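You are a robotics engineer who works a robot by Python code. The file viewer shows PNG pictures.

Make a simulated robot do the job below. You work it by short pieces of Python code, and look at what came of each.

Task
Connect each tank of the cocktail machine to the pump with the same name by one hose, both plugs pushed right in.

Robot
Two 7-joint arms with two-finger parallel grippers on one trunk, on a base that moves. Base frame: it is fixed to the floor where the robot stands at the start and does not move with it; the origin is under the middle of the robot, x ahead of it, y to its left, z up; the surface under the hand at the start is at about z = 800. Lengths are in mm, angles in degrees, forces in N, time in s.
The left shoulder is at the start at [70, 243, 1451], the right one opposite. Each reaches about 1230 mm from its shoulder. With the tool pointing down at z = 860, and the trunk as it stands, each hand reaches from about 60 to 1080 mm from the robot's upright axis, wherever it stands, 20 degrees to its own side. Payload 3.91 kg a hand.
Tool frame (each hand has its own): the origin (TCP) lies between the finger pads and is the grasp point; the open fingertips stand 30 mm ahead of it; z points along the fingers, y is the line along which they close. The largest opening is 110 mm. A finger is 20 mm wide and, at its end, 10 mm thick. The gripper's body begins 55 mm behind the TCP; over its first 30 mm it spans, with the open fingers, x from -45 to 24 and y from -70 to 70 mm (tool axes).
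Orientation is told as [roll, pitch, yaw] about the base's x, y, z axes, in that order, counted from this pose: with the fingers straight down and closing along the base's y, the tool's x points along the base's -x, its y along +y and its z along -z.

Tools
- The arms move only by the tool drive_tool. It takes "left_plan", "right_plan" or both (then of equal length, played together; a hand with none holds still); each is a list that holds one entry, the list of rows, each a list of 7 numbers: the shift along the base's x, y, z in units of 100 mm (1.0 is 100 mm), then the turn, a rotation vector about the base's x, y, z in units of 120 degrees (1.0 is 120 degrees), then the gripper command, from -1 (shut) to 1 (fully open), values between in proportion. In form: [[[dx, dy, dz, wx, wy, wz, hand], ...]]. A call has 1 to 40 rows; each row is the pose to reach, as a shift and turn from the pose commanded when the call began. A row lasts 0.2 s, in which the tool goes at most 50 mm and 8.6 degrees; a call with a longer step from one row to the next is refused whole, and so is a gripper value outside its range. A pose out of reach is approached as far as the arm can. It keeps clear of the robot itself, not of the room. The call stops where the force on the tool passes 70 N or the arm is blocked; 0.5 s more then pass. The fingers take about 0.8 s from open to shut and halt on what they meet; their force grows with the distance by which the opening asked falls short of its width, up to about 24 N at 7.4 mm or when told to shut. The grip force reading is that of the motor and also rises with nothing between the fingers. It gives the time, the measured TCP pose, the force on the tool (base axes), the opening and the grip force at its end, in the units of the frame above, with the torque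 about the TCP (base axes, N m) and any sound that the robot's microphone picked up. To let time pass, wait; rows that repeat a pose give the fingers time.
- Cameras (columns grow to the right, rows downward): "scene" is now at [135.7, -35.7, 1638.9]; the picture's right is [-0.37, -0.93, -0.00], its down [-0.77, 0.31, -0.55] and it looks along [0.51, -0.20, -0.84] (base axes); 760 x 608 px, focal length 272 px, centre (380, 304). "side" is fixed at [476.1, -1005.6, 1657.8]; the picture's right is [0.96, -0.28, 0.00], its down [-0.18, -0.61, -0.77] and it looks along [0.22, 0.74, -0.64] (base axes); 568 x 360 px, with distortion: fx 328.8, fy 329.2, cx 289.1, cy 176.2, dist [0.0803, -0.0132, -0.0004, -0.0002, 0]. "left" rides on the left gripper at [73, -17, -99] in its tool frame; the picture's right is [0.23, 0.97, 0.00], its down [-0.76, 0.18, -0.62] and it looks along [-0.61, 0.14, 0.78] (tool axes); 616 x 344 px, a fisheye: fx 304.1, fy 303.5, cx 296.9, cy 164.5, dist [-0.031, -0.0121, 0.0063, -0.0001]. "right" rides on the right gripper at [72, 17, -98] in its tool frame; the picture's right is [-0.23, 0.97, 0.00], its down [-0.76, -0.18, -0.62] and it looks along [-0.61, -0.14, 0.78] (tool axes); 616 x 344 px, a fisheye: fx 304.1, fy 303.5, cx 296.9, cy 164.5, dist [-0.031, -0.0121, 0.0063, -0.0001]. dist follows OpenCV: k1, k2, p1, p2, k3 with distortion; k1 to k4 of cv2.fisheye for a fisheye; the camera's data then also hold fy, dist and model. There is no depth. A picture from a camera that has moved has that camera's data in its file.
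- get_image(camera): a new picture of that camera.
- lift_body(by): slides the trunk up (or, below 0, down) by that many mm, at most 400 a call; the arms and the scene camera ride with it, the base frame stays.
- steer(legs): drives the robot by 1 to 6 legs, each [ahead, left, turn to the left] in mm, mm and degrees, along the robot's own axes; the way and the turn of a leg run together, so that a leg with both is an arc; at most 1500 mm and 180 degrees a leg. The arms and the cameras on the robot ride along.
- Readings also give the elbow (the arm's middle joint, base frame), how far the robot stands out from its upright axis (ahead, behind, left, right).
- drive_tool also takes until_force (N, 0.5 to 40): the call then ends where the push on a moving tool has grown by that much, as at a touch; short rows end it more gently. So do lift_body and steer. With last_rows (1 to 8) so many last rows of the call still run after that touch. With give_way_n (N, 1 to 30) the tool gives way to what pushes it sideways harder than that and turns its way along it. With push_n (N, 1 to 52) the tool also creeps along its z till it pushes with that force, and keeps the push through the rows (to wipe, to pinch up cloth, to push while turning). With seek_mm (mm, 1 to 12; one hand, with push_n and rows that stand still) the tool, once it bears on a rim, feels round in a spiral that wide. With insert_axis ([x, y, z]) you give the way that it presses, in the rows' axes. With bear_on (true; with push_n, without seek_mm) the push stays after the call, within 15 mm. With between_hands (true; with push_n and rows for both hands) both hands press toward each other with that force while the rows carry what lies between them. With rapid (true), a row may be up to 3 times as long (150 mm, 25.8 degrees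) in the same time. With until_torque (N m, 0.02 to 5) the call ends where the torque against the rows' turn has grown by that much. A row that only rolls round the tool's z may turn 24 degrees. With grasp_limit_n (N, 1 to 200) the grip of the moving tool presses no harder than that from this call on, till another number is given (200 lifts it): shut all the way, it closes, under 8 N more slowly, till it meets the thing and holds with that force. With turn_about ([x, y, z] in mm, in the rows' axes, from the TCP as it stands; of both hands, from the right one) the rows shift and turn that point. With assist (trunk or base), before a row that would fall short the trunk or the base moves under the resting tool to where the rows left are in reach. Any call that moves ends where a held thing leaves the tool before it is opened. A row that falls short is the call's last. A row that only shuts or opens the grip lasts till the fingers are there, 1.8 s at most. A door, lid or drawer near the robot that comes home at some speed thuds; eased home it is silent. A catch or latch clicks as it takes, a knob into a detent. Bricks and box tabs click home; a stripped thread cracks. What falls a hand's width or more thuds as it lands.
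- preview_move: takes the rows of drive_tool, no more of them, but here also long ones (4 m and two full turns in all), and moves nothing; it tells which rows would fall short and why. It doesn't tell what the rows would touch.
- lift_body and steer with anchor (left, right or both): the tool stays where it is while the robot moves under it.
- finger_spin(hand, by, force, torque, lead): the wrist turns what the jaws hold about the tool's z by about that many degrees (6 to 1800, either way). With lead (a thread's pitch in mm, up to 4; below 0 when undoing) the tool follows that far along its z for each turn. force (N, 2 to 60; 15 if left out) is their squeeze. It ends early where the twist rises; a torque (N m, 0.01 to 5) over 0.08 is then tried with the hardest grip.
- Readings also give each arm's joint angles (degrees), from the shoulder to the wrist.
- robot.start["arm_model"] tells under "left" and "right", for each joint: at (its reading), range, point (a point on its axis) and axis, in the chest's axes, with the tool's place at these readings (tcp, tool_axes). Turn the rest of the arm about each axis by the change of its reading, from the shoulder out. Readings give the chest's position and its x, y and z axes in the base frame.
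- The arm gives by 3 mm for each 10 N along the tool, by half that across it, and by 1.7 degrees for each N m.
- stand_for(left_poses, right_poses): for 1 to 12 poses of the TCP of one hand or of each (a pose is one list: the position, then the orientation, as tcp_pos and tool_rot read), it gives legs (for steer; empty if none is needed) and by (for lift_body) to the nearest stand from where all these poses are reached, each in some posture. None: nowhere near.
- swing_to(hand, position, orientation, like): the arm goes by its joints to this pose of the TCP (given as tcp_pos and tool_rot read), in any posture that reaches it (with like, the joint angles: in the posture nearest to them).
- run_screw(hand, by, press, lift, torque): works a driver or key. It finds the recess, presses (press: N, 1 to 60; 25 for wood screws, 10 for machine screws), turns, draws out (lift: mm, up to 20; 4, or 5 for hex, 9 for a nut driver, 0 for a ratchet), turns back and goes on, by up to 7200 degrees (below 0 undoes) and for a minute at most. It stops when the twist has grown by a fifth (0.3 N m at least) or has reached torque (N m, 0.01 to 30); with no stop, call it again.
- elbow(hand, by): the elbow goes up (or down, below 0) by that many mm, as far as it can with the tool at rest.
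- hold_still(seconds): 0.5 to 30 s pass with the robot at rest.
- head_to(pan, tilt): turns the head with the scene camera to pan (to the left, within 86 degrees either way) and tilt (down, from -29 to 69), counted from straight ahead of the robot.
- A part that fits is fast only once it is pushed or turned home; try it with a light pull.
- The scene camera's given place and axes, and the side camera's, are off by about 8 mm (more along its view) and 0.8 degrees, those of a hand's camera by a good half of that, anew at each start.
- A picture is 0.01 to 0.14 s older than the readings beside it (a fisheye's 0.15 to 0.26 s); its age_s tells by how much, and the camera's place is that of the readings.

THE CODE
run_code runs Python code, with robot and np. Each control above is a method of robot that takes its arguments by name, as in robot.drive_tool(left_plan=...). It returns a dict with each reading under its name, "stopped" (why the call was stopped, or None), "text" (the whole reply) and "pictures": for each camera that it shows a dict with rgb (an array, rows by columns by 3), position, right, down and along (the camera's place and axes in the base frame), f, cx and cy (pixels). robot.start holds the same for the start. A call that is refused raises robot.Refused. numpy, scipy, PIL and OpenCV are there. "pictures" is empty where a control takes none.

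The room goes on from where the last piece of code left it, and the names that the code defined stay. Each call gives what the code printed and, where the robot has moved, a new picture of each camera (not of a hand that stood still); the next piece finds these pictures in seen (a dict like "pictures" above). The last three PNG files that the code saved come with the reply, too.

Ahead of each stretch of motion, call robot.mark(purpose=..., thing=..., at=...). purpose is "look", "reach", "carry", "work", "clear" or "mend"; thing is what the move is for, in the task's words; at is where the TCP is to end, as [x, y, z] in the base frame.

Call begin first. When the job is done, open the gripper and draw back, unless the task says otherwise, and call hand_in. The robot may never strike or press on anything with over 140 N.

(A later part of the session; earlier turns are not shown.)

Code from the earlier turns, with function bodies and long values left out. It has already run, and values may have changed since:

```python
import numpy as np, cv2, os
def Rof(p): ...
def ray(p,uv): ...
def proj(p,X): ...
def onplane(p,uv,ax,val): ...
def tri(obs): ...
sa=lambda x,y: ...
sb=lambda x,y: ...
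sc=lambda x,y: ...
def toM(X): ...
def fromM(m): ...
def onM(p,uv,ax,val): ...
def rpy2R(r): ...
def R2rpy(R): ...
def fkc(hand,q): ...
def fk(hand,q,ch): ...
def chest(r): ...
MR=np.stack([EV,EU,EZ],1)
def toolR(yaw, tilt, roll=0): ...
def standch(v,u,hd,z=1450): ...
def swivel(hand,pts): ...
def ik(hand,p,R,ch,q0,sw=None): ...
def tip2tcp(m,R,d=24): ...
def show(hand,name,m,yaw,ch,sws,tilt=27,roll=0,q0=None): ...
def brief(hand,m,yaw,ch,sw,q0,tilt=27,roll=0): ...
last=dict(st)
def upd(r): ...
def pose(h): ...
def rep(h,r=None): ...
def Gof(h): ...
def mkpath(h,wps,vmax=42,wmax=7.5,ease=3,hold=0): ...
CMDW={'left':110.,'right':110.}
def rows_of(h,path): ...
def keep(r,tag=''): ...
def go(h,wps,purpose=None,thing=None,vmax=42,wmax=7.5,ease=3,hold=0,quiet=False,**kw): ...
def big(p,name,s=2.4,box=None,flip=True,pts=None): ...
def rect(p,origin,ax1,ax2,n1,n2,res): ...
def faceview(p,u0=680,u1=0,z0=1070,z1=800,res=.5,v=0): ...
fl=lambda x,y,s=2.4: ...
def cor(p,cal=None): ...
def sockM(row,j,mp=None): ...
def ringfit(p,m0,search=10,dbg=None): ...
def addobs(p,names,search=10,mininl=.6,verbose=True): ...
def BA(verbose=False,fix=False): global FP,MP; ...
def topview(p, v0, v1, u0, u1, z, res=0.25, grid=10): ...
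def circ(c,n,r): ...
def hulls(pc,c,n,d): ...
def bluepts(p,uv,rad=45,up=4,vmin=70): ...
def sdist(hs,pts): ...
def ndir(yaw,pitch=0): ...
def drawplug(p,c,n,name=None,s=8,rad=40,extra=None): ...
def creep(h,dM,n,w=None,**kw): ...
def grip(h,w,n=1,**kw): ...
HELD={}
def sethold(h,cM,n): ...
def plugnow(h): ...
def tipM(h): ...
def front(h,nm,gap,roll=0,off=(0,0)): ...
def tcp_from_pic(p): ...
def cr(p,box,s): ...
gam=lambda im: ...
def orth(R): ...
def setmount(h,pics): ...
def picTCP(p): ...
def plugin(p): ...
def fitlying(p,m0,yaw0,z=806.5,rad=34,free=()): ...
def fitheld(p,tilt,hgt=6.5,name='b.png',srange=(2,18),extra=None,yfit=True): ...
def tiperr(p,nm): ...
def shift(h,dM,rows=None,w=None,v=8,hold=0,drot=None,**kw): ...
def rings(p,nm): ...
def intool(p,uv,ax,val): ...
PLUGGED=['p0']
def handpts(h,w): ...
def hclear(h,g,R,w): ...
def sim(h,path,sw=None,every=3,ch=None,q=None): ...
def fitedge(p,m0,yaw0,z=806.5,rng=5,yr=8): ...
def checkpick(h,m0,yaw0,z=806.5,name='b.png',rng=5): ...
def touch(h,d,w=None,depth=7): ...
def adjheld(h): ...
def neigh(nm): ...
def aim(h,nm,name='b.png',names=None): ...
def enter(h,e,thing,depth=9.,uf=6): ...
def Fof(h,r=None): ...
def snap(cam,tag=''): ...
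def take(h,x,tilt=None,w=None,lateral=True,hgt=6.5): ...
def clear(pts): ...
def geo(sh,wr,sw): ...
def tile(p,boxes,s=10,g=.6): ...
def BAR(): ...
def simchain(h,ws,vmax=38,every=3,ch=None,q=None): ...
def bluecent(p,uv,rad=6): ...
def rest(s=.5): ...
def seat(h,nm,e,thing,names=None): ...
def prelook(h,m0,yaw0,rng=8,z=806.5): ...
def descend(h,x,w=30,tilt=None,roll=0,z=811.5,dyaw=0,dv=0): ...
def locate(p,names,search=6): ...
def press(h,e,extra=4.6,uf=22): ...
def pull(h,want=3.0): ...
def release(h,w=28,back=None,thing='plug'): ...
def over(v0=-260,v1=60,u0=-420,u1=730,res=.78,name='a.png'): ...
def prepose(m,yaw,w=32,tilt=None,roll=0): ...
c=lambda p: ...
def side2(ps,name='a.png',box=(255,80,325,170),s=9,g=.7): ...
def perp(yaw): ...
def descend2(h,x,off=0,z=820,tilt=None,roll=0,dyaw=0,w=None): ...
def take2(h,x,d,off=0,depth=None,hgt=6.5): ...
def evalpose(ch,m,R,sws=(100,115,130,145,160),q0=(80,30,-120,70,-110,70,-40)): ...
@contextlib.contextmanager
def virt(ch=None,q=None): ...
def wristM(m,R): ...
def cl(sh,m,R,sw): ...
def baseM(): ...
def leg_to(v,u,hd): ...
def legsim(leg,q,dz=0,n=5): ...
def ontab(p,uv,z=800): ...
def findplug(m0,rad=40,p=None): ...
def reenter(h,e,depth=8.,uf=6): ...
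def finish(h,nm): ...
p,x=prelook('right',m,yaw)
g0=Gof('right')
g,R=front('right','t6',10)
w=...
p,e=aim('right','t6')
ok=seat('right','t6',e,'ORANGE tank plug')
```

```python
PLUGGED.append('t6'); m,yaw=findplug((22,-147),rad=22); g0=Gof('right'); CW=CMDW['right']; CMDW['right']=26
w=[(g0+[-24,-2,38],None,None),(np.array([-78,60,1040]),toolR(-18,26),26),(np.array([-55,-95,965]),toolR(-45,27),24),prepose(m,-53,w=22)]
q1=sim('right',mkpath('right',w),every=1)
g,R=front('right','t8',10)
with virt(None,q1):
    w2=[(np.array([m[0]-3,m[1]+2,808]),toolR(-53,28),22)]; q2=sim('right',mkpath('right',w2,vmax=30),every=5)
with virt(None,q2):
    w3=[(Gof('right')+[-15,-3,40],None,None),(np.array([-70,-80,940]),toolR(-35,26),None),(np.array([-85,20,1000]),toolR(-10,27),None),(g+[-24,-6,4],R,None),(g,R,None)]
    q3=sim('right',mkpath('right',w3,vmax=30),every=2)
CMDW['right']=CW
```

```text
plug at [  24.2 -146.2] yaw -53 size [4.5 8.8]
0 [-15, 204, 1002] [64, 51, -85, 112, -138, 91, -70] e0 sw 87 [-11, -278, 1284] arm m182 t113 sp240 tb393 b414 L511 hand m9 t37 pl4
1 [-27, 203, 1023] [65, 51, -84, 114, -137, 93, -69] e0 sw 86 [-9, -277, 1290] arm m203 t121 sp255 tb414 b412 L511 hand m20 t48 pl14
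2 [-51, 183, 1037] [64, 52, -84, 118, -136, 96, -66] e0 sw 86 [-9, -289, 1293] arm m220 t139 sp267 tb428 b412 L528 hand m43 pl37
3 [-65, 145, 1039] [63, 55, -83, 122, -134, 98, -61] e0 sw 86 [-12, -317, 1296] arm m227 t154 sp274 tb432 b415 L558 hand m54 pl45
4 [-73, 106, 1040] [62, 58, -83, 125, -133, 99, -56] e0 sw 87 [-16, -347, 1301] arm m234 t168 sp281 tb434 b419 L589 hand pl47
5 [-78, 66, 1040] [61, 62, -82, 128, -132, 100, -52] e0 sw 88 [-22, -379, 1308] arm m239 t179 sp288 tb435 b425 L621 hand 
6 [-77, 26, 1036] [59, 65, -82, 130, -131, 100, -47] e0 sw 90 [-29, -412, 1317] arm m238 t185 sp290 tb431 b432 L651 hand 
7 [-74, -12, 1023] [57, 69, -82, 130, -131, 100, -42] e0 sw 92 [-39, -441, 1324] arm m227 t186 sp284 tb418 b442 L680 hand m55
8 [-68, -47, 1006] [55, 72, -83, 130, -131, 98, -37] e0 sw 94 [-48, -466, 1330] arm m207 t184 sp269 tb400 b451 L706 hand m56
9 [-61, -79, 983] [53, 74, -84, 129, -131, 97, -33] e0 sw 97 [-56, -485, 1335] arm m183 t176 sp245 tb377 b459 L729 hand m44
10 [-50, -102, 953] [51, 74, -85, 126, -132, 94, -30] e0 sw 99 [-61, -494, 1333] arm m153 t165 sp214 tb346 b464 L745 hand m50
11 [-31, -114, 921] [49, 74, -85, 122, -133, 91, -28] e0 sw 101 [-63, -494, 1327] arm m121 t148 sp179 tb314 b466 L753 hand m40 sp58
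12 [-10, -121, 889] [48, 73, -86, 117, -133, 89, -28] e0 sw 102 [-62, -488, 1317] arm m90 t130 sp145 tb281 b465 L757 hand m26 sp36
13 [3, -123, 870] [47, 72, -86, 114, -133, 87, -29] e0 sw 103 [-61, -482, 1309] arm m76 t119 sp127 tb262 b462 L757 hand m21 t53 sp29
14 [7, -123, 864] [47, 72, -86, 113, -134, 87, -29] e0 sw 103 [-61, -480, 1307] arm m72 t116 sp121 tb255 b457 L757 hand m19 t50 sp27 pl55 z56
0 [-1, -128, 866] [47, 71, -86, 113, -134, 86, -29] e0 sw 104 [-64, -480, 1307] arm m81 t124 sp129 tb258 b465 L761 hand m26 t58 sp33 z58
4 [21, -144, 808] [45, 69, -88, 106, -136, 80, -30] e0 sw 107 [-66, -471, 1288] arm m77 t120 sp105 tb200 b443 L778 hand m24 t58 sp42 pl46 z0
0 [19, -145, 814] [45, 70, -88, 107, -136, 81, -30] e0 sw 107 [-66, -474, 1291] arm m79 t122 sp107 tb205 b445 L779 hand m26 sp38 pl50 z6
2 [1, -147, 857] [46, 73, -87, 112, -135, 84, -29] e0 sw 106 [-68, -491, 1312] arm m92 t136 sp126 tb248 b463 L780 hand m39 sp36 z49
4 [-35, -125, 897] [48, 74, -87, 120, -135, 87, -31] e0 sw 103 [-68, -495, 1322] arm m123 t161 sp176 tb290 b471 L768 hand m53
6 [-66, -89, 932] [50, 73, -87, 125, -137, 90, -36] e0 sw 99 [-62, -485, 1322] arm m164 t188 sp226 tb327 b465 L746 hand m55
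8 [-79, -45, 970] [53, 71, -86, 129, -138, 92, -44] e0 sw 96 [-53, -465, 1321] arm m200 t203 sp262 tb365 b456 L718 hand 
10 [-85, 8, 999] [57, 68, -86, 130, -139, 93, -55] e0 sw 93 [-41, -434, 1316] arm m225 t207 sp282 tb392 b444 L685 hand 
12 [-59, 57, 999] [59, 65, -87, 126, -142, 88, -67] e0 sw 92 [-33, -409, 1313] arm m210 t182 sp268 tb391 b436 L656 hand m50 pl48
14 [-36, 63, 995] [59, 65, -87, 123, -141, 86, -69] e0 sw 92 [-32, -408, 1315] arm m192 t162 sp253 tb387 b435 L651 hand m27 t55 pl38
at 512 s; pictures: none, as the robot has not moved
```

```python
release('right',26,thing='ORANGE tank plug'); g0=Gof('right')
w=[(g0+[-24,-2,38],None,None),(np.array([-80,60,1040]),toolR(-18,26),26),(np.array([-55,-108,965]),toolR(-45,27),24),(np.array([8,-134,858]),toolR(-53,28),22)]
sim('right',mkpath('right',w),every=2)
go('right',w,'reach','SYRUP hose (tank plug)',vmax=38)
p,x=prelook('right',m,-53); big(p,'c.png',s=5,box=(220,0,420,170))
```

```text
right t 513.2 stop None G [-13.  202.7 994.6] rpy [0.3, -28.3, -10.9] F [-1.2 -0.  -0.1] w 26.4 0.1
   q [63.3, 51.0, -85.3, 111.1, -138.8, 90.1, -70.0] sw 87 elbow [  -7. -277. 1280.] {'mach': 187, 'tank': 120, 'spout': 244, 'table': 393, 'back': 418, 'left': 515}
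0 [-17, 203, 1002] [64, 51, -85, 112, -138, 91, -70] e0 sw 87 [-12, -279, 1284] arm m183 t114 sp241 tb393 b415 L512 hand m10 t38 pl5
2 [-54, 180, 1036] [64, 53, -84, 118, -136, 96, -65] e0 sw 86 [-10, -291, 1294] arm m221 t141 sp268 tb428 b413 L531 hand m46 pl38
4 [-76, 100, 1040] [62, 59, -83, 125, -133, 100, -55] e0 sw 87 [-17, -351, 1302] arm m235 t171 sp283 tb434 b420 L594 hand pl49
6 [-78, 18, 1035] [59, 66, -82, 130, -131, 100, -46] e0 sw 90 [-32, -418, 1319] arm m238 t188 sp292 tb430 b435 L658 hand 
8 [-69, -58, 1005] [55, 73, -83, 131, -131, 98, -37] e0 sw 95 [-52, -476, 1336] arm m208 t187 sp269 tb400 b455 L717 hand m57
10 [-49, -114, 952] [51, 76, -85, 126, -132, 93, -30] e0 sw 100 [-66, -504, 1340] arm m155 t169 sp213 tb346 b469 L757 hand m57
12 [-9, -132, 885] [48, 74, -86, 117, -133, 88, -29] e0 sw 104 [-65, -495, 1321] arm m94 t136 sp143 tb277 b468 L768 hand m34 sp35
14 [8, -134, 858] [47, 72, -87, 113, -134, 86, -29] e0 sw 105 [-64, -486, 1310] arm m78 t122 sp119 tb250 b456 L768 hand m25 t59 sp30 pl58 z50
right t 516.9 stop None G [  11.2 -133.7  859.1] rpy [-0.4, -27.6, -62.9] F [ 0.8 -0.3  0.6] w 21.9 0.1
   q [46.0, 72.2, -85.3, 112.6, -133.9, 85.6, -29.5] sw 104 elbow [ -64. -484. 1305.] {'mach': 84, 'tank': 128, 'spout': 125, 'table': 258, 'back': 461, 'left': 772}
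    {"right joints allow a turn about the tool's z of": [210.0, -150.0], 'stops so far': 1}
plug [  25.5 -145.6  -54. ] score 1.92
at 517 s; pictures: scene, right, side, b.png, a.png, c.png
```

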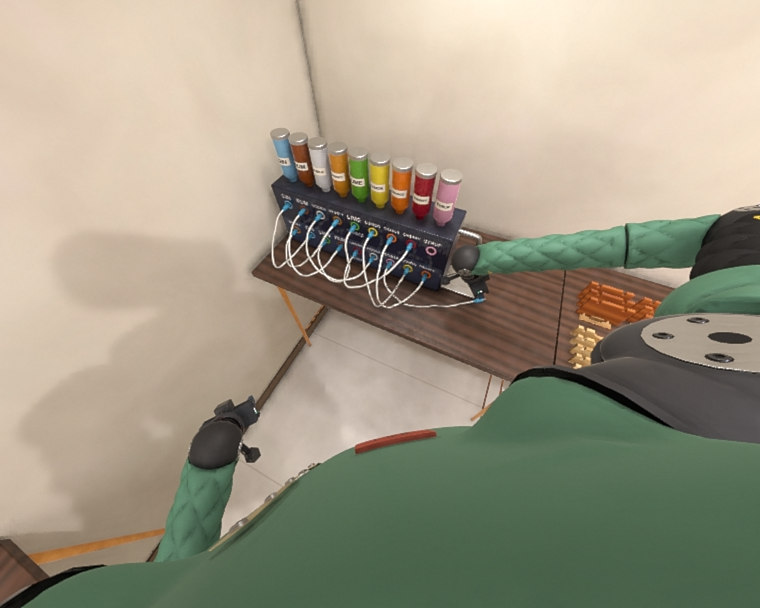

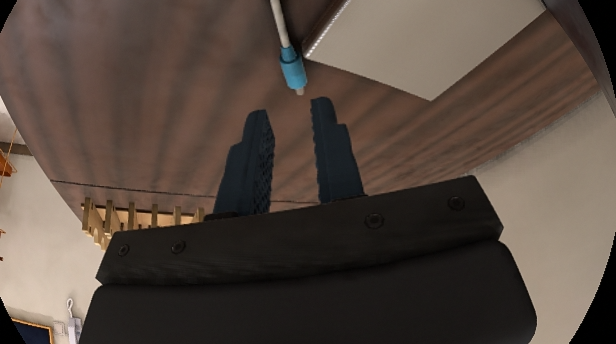

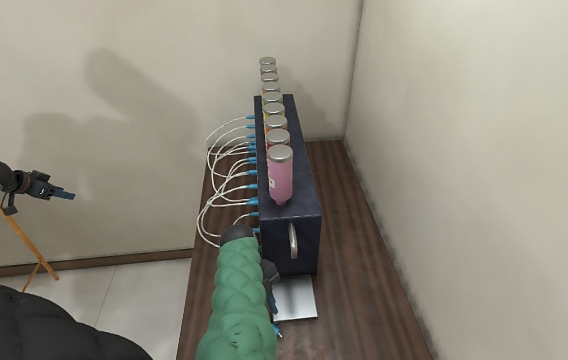

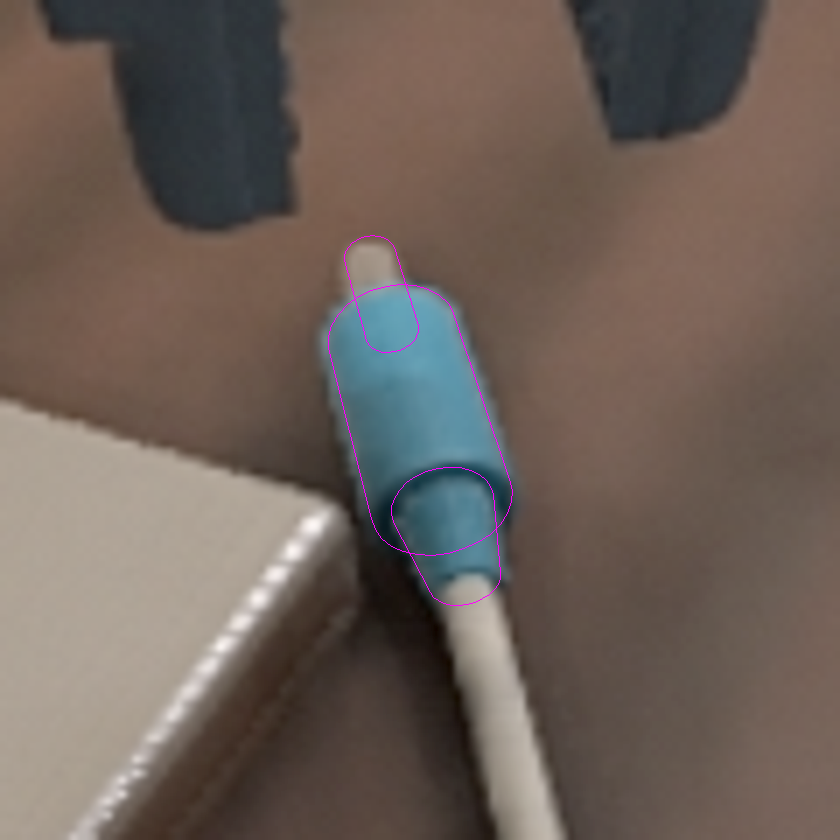

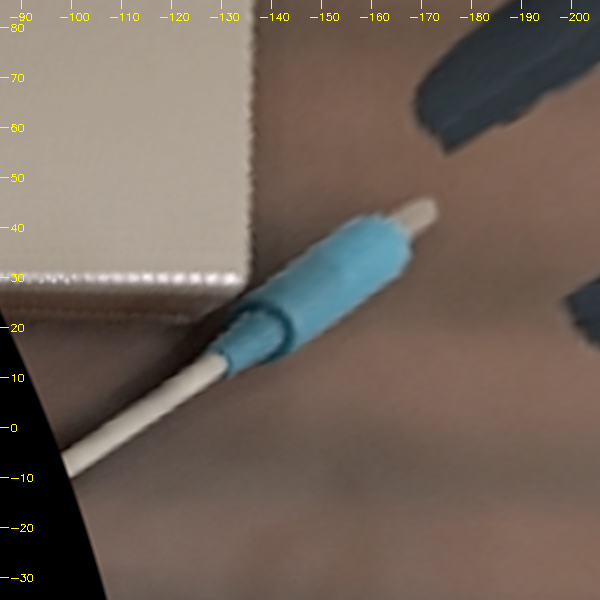

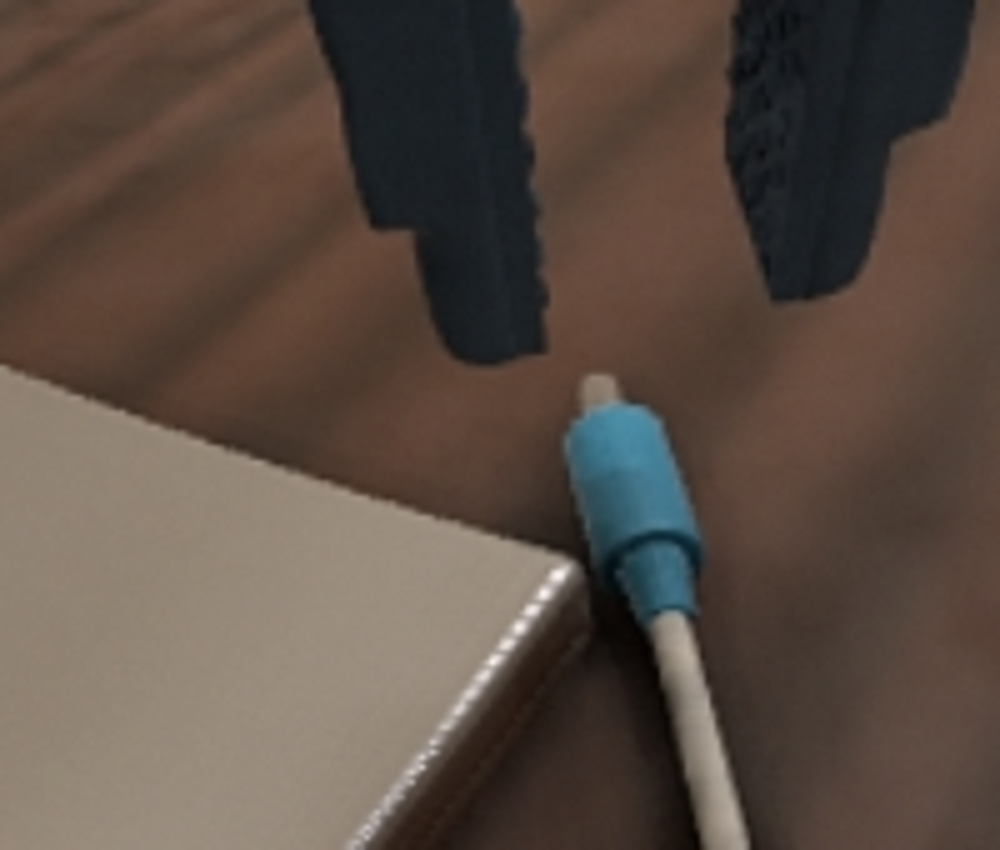

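```python
pc=cor(p); n=ndir(x[2])@MR; pp=perp(x[2]); c0=np.array([x[0],x[1],0])
print('bottom corner',ontab(pc,(301.5,42.5),800))
for z in (808,810,812,814):
    a=ontab(pc,(303.6,57.8),z); b=ontab(pc,(380,85),z); print(z,a,'edge',b,'along %.1f lat %.1f'%((a-c0)@n,(a-c0)@pp))
print(HELD['right'])
```

```text
bottom corner [  22.6 -125.7  800. ]
808 [  25.8 -131.1  808. ] edge [  92.2 -134.9  808. ] along -11.5 lat 8.8
810 [  24.7 -129.4  810. ] edge [  90.1 -133.1  810. ] along -13.6 lat 8.9
812 [  23.5 -127.7  812. ] edge [  88.  -131.4  812. ] along -15.7 lat 9.0
814 [  22.4 -125.9  814. ] edge [  85.9 -129.6  814. ] along -17.7 lat 9.1
(array([-0.7,  0. , 28. ]), array([-0.9,  0. ,  0.5]))
at 517 s; pictures: none, as the robot has not moved
```

```python
Rg=toolR(x[2],28); t1=c0+n*8.5-pp*2.5+[0,0,824]
go('right',[(t1+[0,0,12],Rg,None),(t1,Rg,None)],vmax=18,hold=2); rest()
p,x,d=checkpick('right',x[:2],x[2],name='a.png'); n=ndir(x[2])@MR; pp=perp(x[2]); c0=np.array([x[0],x[1],0]); G=Gof('right')
print('G rel plug: along %.1f lat %.1f'%((G-c0)@n,(G-c0)@pp),last['right_grip_width'])
```

```text
right t 519.1 stop None G [  25.  -157.8  824.4] rpy [-0.1, -28.1, -63.8] F [-0.1 -0.3  0.3] w 21.9 0.0
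   q [45.0, 72.1, -87.5, 109.0, -135.3, 81.7, -29.0] sw 107 elbow [ -64. -487. 1298.] {'mach': 93, 'tank': 136, 'spout': 110, 'table': 223, 'back': 448, 'left': 794}
    {'left_mean force': [0.04, 0.28, -0.3], 'right_mean force': [-0.22, -0.17, 0.03], "right joints allow a turn about the tool's z of": [210.0, -150.0], 'stops so far': 1}
plug [  25.  -144.5  -53.5] score 1.27
needed shift [-1.7 11.6  0. ] along -10.3 yaw diff 0.4 G [  25.7 -154.8  825.6]
G rel plug: along 8.7 lat -5.5 21.9
at 520 s; pictures: scene, right, side, a.png
```

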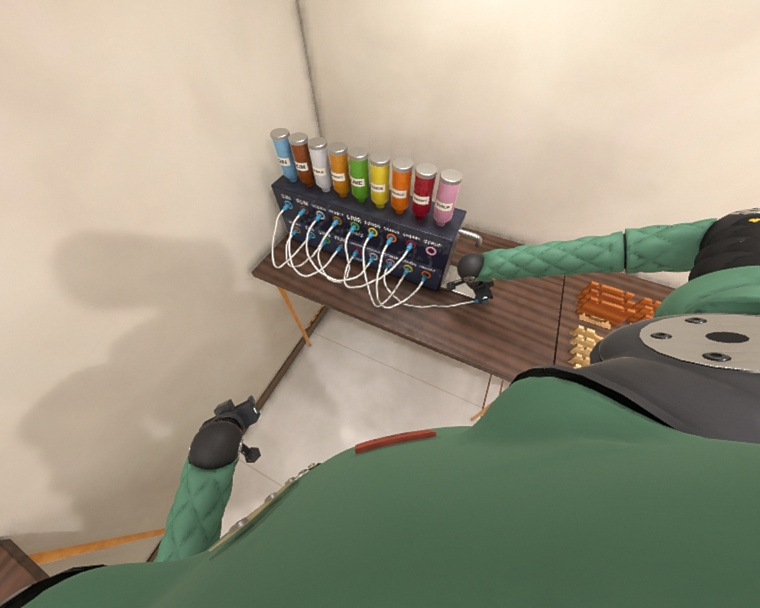

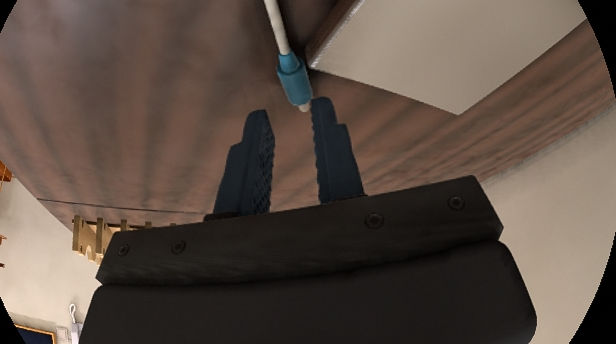

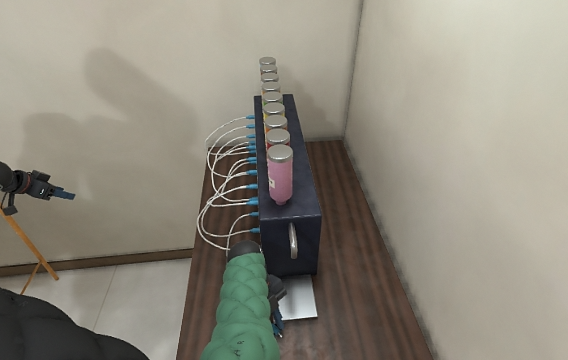

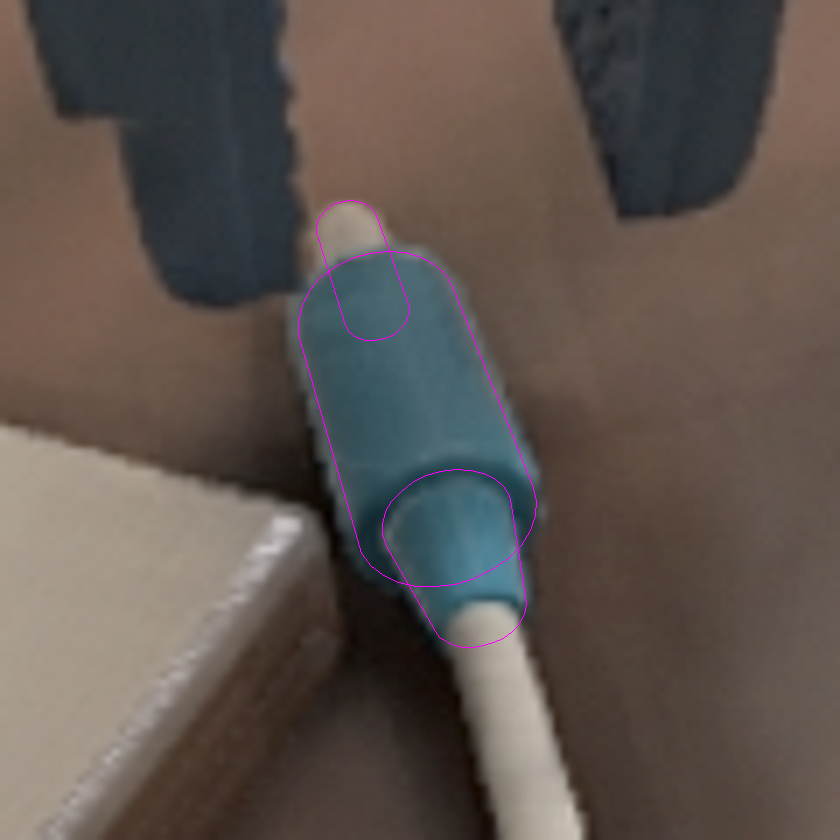

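```python
dz=810.8-G[2]; pts=[pp*1.8+[0,0,-2],pp*2.8+[0,0,-5],pp*2.8+[0,0,-10],pp*2.8+[0,0,dz],pp*(-1)+[0,0,dz],pp*(-6)+[0,0,dz],pp*(-11)-n*1+[0,0,dz],pp*(-14)-n*4+[0,0,dz],pp*(-13.5)-n*9+[0,0,dz],pp*(-12)-n*13+[0,0,dz],pp*(-12)-n*13+[0,0,dz]]
r=upd(robot.drive_tool(right_plan=[[[*(a@MR.T/100).tolist(),0,0,0,CMDW['right']/55-1] for a in pts]],until_force=4)); rep('right',r)
rest(); m2=x[:2]+(pp*-13)[:2]; p,x,d=checkpick('right',m2,x[2]-6,name='a.png',rng=8); print('lat',d@perp(x[2]))
```

```text
right t 522.1 stop None G [   7.2 -153.1  807.1] rpy [-0.1, -28.1, -63.8] F [-0.4 -0.5 -0.4] w 21.9 0.0
   q [43.7, 70.8, -87.8, 109.2, -136.6, 81.8, -27.0] sw 107 elbow [ -64. -483. 1290.] {'mach': 99, 'tank': 143, 'spout': 127, 'table': 207, 'back': 465, 'left': 789}
    {"right joints allow a turn about the tool's z of": [230.0, -150.0], 'stops so far': 1}
plug [   9.  -149.4  -61.2] score 1.60
needed shift [0.2 3.5 0. ] along -3.0 yaw diff -7.3 G [   8.  -151.5  807.6]
lat 1.837444286066098
at 523 s; pictures: scene, right, side, a.png
```

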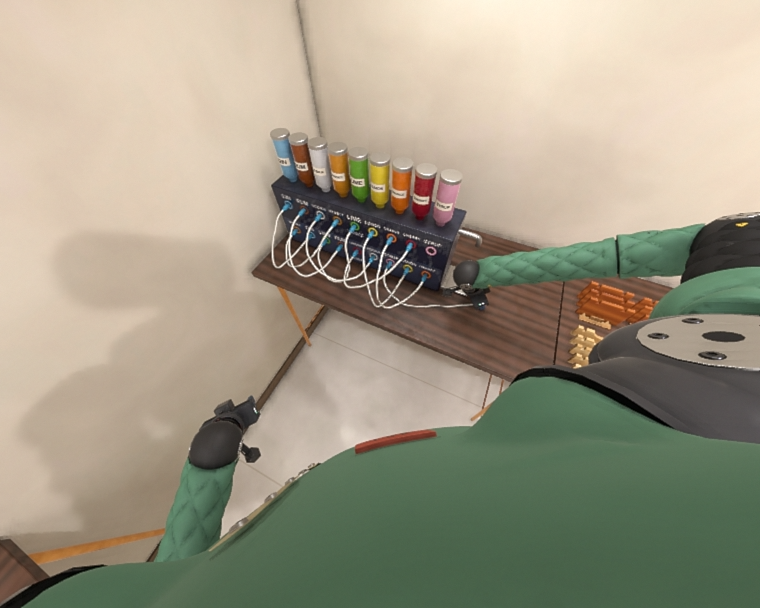

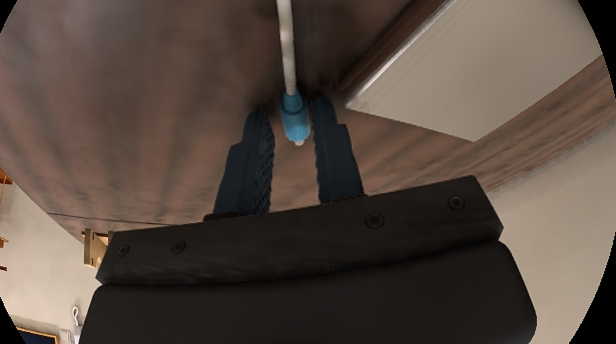

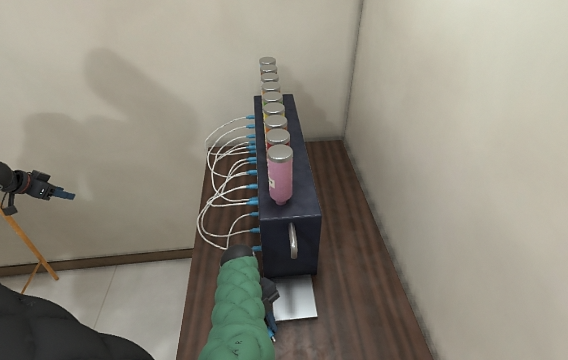

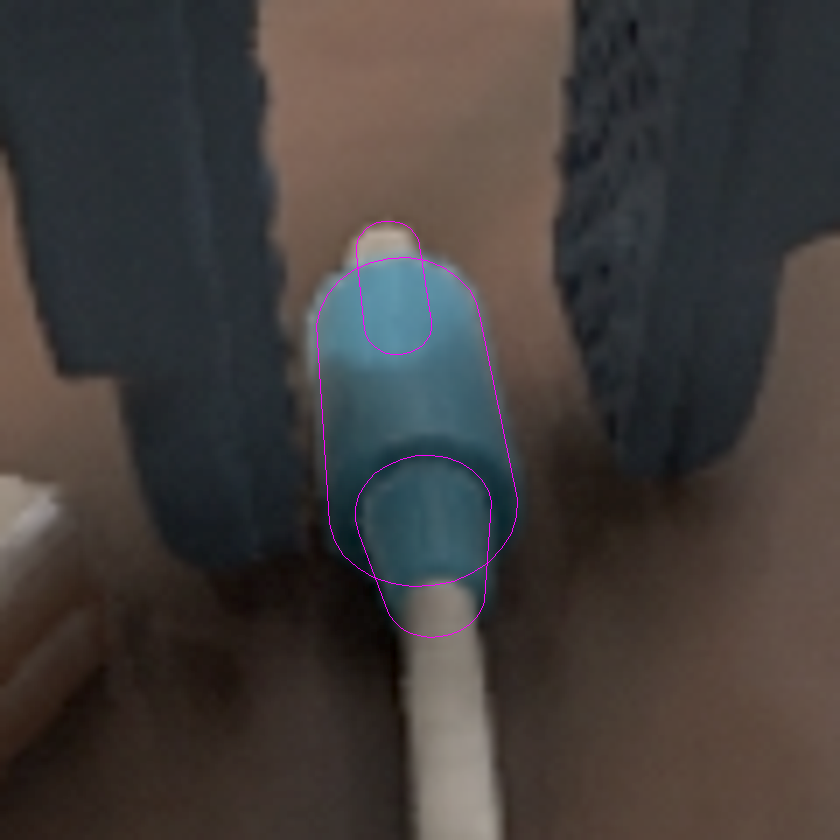

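```python
nh=ndir(-56)@MR
pts=[-nh*2.5+[0,0,1.2],-nh*5+[0,0,1.5],-nh*5.8+[0,0,1.2]]+[-nh*5.8+[0,0,-k_] for k_ in (0,1,2,3,4)]
r=upd(robot.drive_tool(right_plan=[[[*(a@MR.T/100).tolist(),0,0,0,CMDW['right']/55-1] for a in pts]],until_force=2.5)); rep('right',r)
grip('right',0,1); q=snap('right','held'); R=q['tcp'][1]; tl=np.degrees(np.arccos(-R[2,2])); fitheld(q,tl,6.5); adjheld('right')
```

```text
right t 524.6 stop stopped in row 8 (right hand): the force on the tool changed by as much as was asked; the commanded pose now lies on the row's line, as far along as the tool got G [   5.4 -148.2  807.4] rpy [-0.1, -28.1, -63.8] F [-0.1  0.4 -0.4] w 21.9 0.0
   q [43.7, 70.3, -87.6, 109.2, -136.6, 82.2, -26.8] sw 106 elbow [ -62. -477. 1290.] {'mach': 97, 'tank': 140, 'spout': 129, 'table': 207, 'back': 467, 'left': 784}
    {"right joints allow a turn about the tool's z of": [230.0, -150.0], 'stops so far': 1, 'stopped in row 8 (right hand)': "the force on the tool changed by as much as was asked; the commanded pose now lies on the row's line, as far along as the tool got"}
right t 525.2 stop None G [   5.5 -148.7  807.8] rpy [0.4, -28.2, -64.3] F [ 0.5 -0.5  0.5] w 13.0 24.1
   q [43.6, 70.4, -87.7, 109.3, -137.0, 82.1, -26.5] sw 107 elbow [ -64. -480. 1285.] {'mach': 99, 'tank': 143, 'spout': 130, 'table': 207, 'back': 468, 'left': 785}
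    {'left_mean force': [-0.05, 0.01, 0.59], 'right_mean force': [-0.05, 0.3, 0.09], "right joints allow a turn about the tool's z of": [230.0, -150.0], 'stops so far': 1}
held s 13.25 dy -1.0 score 9.19 [-4.7 -1.  30.5]
at 525 s; pictures: scene, right, side, b.png
```

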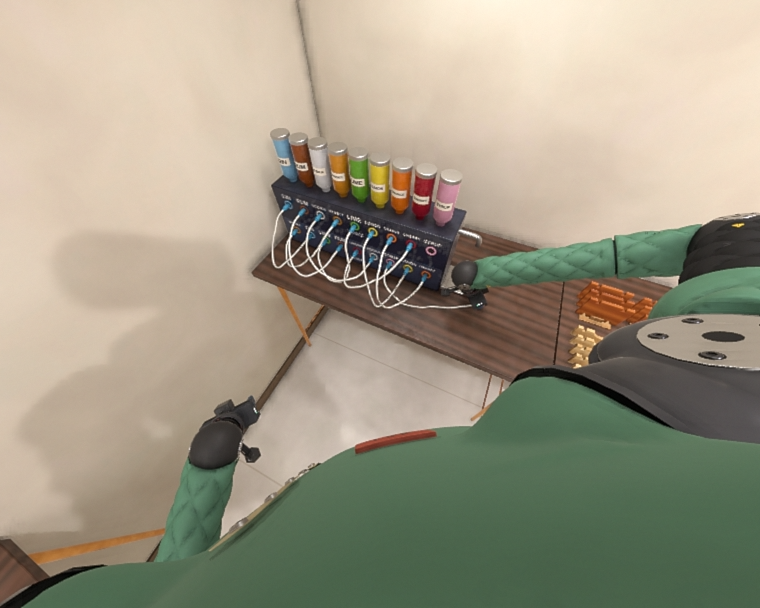

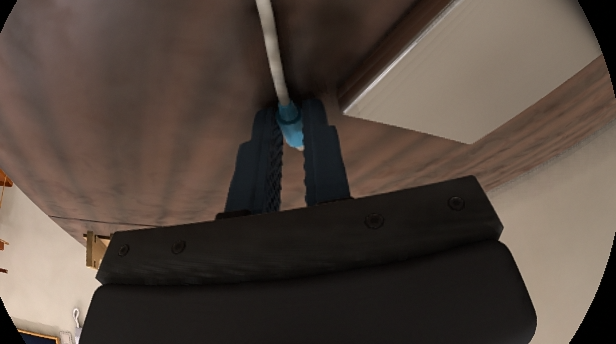

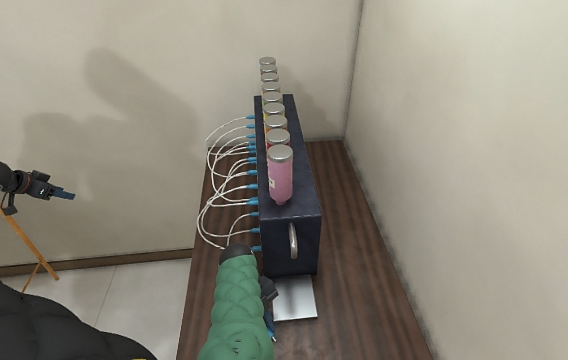

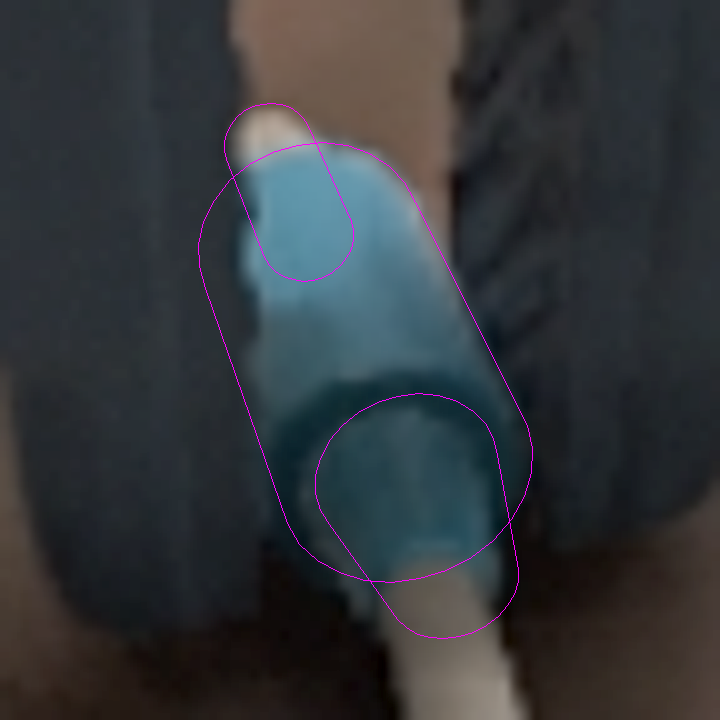

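```python
g0=Gof('right'); g,R=front('right','t8',10)
w=[(g0+[-14,-2,38],None,None),(np.array([-75,-85,935]),toolR(-35,26),None),(np.array([-92,15,998]),toolR(-10,27),None),(g+[-24,-6,4],R,None),(g,R,None)]
sim('right',mkpath('right',w,vmax=28),every=3)
go('right',w,'carry','SYRUP hose (tank plug)',vmax=28)
rest(.8); s=snap('scene'); big(s,'a.png',s=5,box=(250,180,500,350),flip=False); p,e=aim('right','t8')
```

```text
0 [4, -147, 813] [44, 71, -88, 110, -136, 83, -27] e0 sw 106 [-67, -483, 1290] arm m89 t133 sp122 tb204 b460 L780 hand m36 sp48 pl56 z5
3 [-27, -141, 874] [46, 74, -87, 118, -135, 87, -27] e0 sw 104 [-69, -501, 1316] arm m113 t156 sp158 tb266 b472 L777 hand m52 sp56
6 [-70, -96, 925] [49, 73, -86, 127, -137, 91, -34] e0 sw 100 [-63, -493, 1320] arm m165 t193 sp226 tb320 b466 L752 hand 
9 [-87, -35, 977] [53, 71, -86, 131, -139, 94, -46] e0 sw 95 [-50, -465, 1317] arm m213 t213 sp272 tb372 b453 L714 hand 
12 [-80, 41, 999] [58, 66, -86, 130, -142, 92, -62] e0 sw 92 [-34, -419, 1309] arm m223 t202 sp278 tb391 b437 L667 hand 
15 [-38, 63, 995] [59, 65, -86, 125, -141, 88, -68] e0 sw 92 [-30, -412, 1311] arm m194 t165 sp255 tb386 b433 L651 hand m29 t57 pl50
right t 528.9 stop None G [-41.3  60.1 995.6] rpy [0.1, -28.2, -10.8] F [ 0.7 -0.6  0.5] w 13.0 24.0
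   q [58.1, 65.2, -85.3, 125.4, -142.0, 88.3, -67.6] sw 92 elbow [ -28. -412. 1307.] {'mach': 208, 'tank': 178, 'spout': 267, 'table': 393, 'back': 438, 'left': 658}
    {"right joints allow a turn about the tool's z of": [270.0, -110.0], 'stops so far': 1}
rings ['p7', 'p8', 't5', 't6', 't7'] fit [ 1.69 -1.92 -1.25  0.09 -0.02  0.04] rms 0.05
tip - socket [-11.28  -3.02  -0.73] yaw -0.1 pitch -0.0
at 530 s; pictures: scene, right, side, a.png, b.png
```

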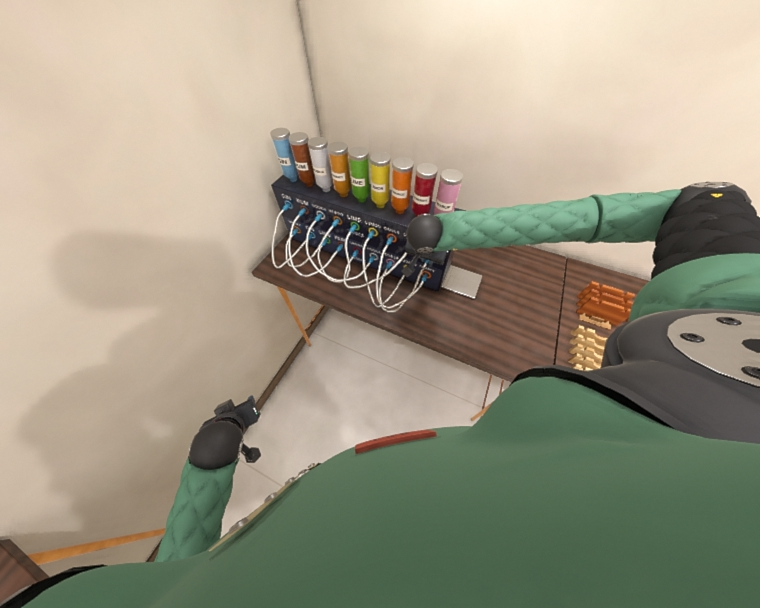

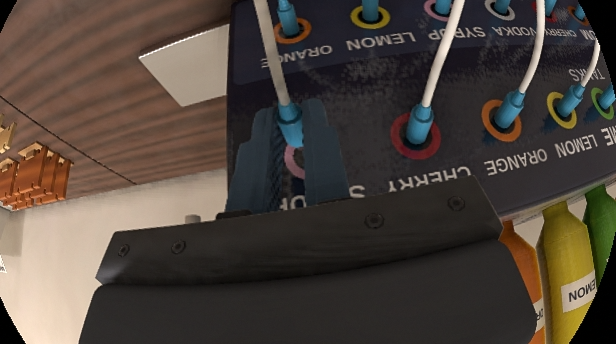

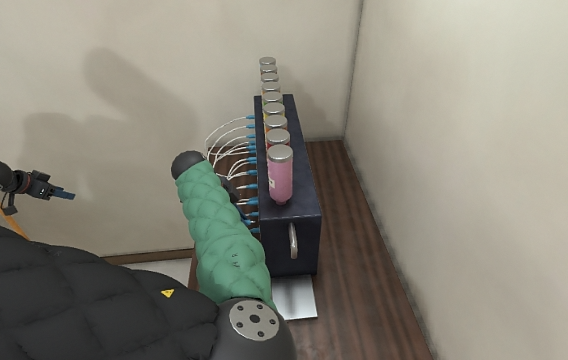

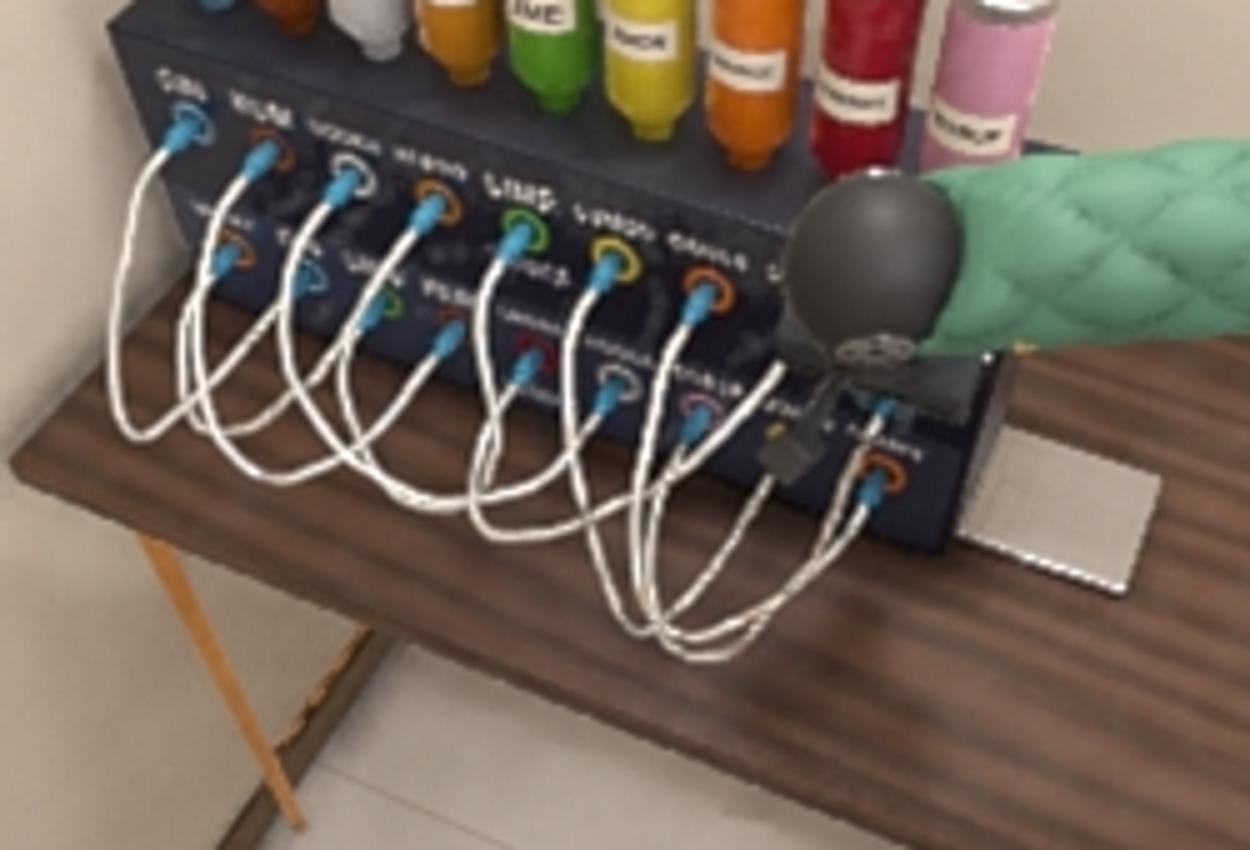

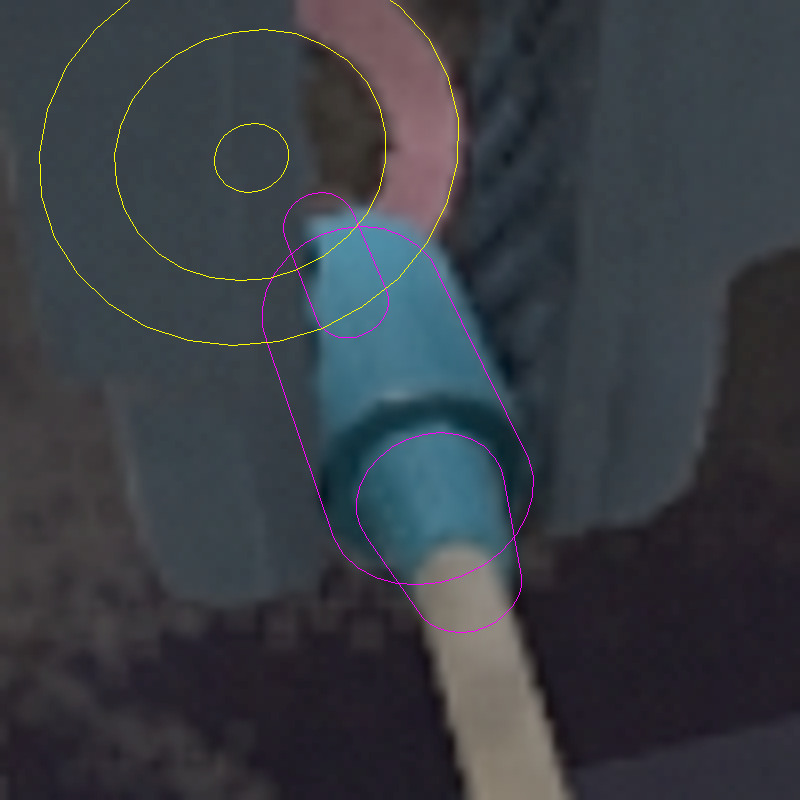

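```python
ok=seat('right','t8',e+[0,0,-.5],'SYRUP tank plug'); print(ok)
```

```text
right t 532.0 stop None G [-22.9  63.4 995.7] rpy [0.0, -28.0, -10.9] F [-4.3 -0.2  0.2] w 13.0 24.0
   q [58.6, 65.3, -84.7, 123.4, -141.0, 87.0, -69.5] sw 92 elbow [ -28. -411. 1310.] {'mach': 196, 'tank': 161, 'spout': 257, 'table': 395, 'back': 438, 'left': 654}
    {"right joints allow a turn about the tool's z of": [270.0, -110.0], 'stops so far': 1}
rings ['p8', 't5', 't6', 't7'] fit [ 0.95 -2.27 -1.41  0.12 -0.01 -0.02] rms 0.02
tip - socket [6.62 0.57 0.31] yaw -0.0 pitch -0.2
right t 534.3 stop None G [-16.5  63.6 996. ] rpy [0.0, -27.7, -10.8] F [-16.4  -1.2   0.5] w 12.6 24.0
   q [58.6, 65.5, -84.5, 122.5, -140.3, 86.2, -70.5] sw 92 elbow [ -28. -415. 1312.] {'mach': 190, 'tank': 154, 'spout': 252, 'table': 395, 'back': 439, 'left': 655}
    {"right joints allow a turn about the tool's z of": [270.0, -110.0], 'heard': 'snap', 'stops so far': 1}
right t 535.4 stop None G [-16.5  63.7 995.7] rpy [0.1, -28.5, -11.0] F [ 4.5 -0.8 -1.8] w 12.6 24.2
   q [58.5, 65.4, -84.6, 123.0, -141.3, 87.0, -69.7] sw 92 elbow [ -29. -414. 1311.] {'mach': 191, 'tank': 157, 'spout': 253, 'table': 394, 'back': 437, 'left': 654}
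    {'left_mean force': [-0.02, -0.11, 0.55], 'right_mean force': [3.42, -2.47, -0.23], "right joints allow a turn about the tool's z of": [270.0, -110.0], 'stops so far': 1}
rings ['t5', 't6', 't7'] fit [ 0.63  0.02  0.07  0.14 -0.   -0.06] rms 0.03
tip - socket [12.62  0.06  0.57] yaw -0.3 pitch 0.2
True
at 535 s; pictures: scene, right, side, b.png
```

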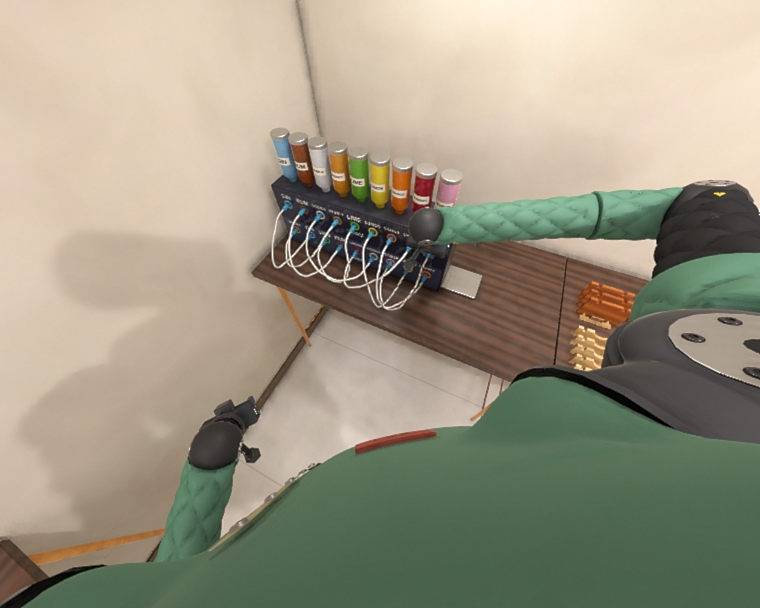

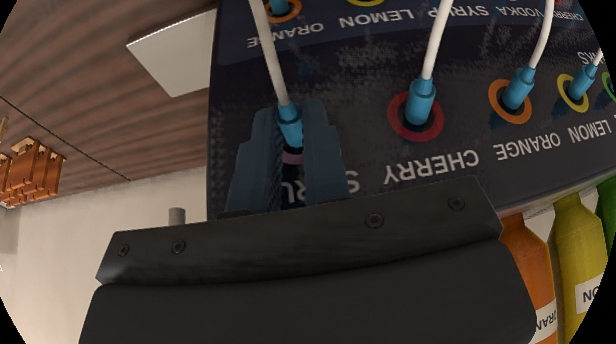

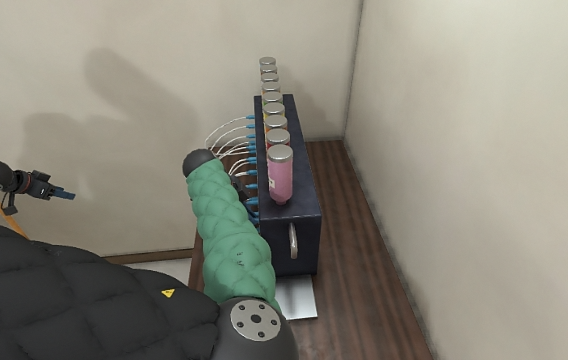

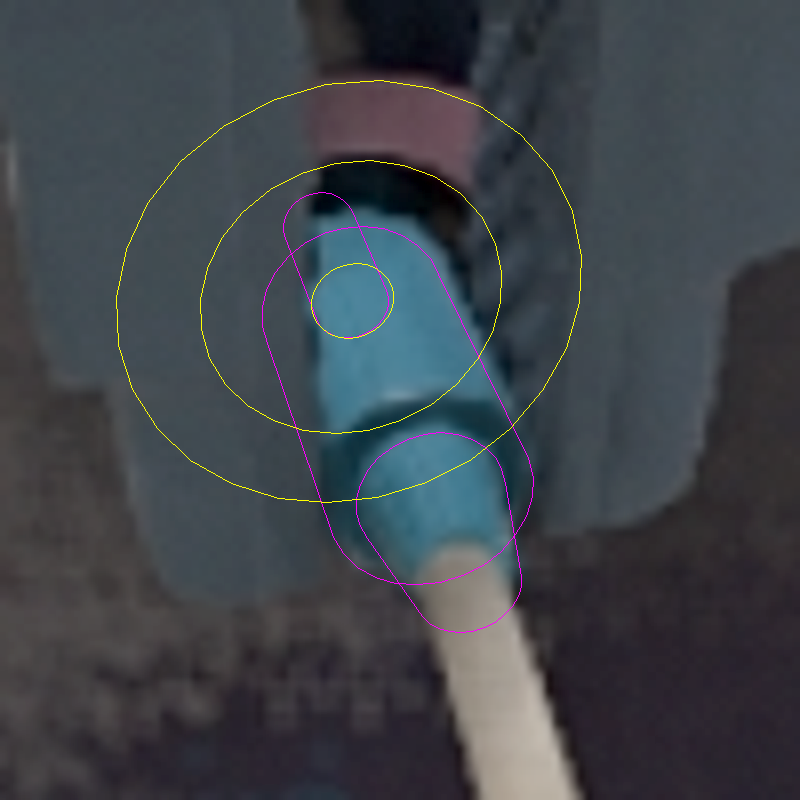

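```python
release('right',28,thing='SYRUP tank plug'); PLUGGED.append('t8'); g0=Gof('right')
w=[(g0+[-24,-4,38],None,None),(np.array([-110,-30,1060]),toolR(5,28),45),(np.array([-150,-130,1060]),toolR(10,28),60)]
sim('right',mkpath('right',w,vmax=36),every=3)
go('right',w,'clear','SYRUP tank plug',vmax=36); rest(1.)
s=snap('scene'); sd=snap('side')
def platepts(dv): return fromM(np.array([sockM(a,j)+[-dv,0,0] for a in 'pt' for j in range(9)]))
big(s,'a.png',s=6,box=(255,180,465,330),flip=False)
big(sd,'b.png',s=7,box=(185,100,290,275),flip=False,pts=proj(cor(sd),platepts(38)))
pl=snap('left'); big(pl,'c.png',s=5,box=(0,60,200,290),flip=True); print(PLUGGED,len(PLUGGED))
```

```text
right t 536.4 stop None G [-15.9  63.  993.9] rpy [0.1, -28.4, -11.0] F [0.3 0.4 0.9] w 27.8 0.2
   q [58.5, 65.4, -84.6, 122.9, -141.3, 86.9, -69.7] sw 92 elbow [ -27. -415. 1311.] {'mach': 191, 'tank': 158, 'spout': 253, 'table': 393, 'back': 439, 'left': 654}
0 [-19, 63, 1000] [59, 66, -84, 123, -140, 87, -70] e0 sw 92 [-32, -415, 1313] arm m183 t149 sp245 tb391 b435 L651 hand m10 t38 pl6
3 [-70, 33, 1049] [60, 69, -83, 133, -139, 92, -68] e0 sw 91 [-37, -442, 1333] arm m252 t202 sp306 tb440 b440 L683 hand pl56
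6 [-119, -47, 1060] [58, 79, -86, 144, -142, 88, -70] e0 sw 96 [-70, -522, 1370] arm m302 t272 sp354 tb452 b473 L773 hand 
9 [-148, -124, 1060] [77, 88, -109, 144, -136, 78, -78] e14 sw 104 [-108, -583, 1419] arm m301 t279 sp339 tb446 b511 L833 hand 
10 [-150, -130, 1060] [77, 89, -108, 144, -136, 77, -79] e15 sw 104 [-114, -590, 1420] arm m302 t280 sp338 tb446 b517 L840 hand 
right t 539.0 stop None G [-123.3  -56.6 1061.1] rpy [-0.1, -27.6, -3.2] F [ 0.  -0.8 -0.4] w 52.6 0.1
   q [56.1, 79.9, -85.4, 144.1, -143.8, 87.1, -70.5] sw 97 elbow [ -70. -530. 1373.] {'mach': 320, 'tank': 291, 'spout': 370, 'table': 459, 'back': 481, 'left': 786}
    {'right hand out of reach, approached as far as the arm can': 'row 8 (row 8: joint 4 at its end (1 is at the shoulder); short by 22.0 mm and 1.0 degrees)', "right joints allow a turn about the tool's z of": [240.0, -100.0], 'stops so far': 1}
['p0', 'p1', 't0', 'p2', 'p3', 't3', 't1', 'p4', 't4', 'p5', 't2', 'p6', 'p7', 't5', 't7', 'p8', 't6', 't8'] 18
at 540 s; pictures: scene, right, side, a.png, b.png, c.png
```

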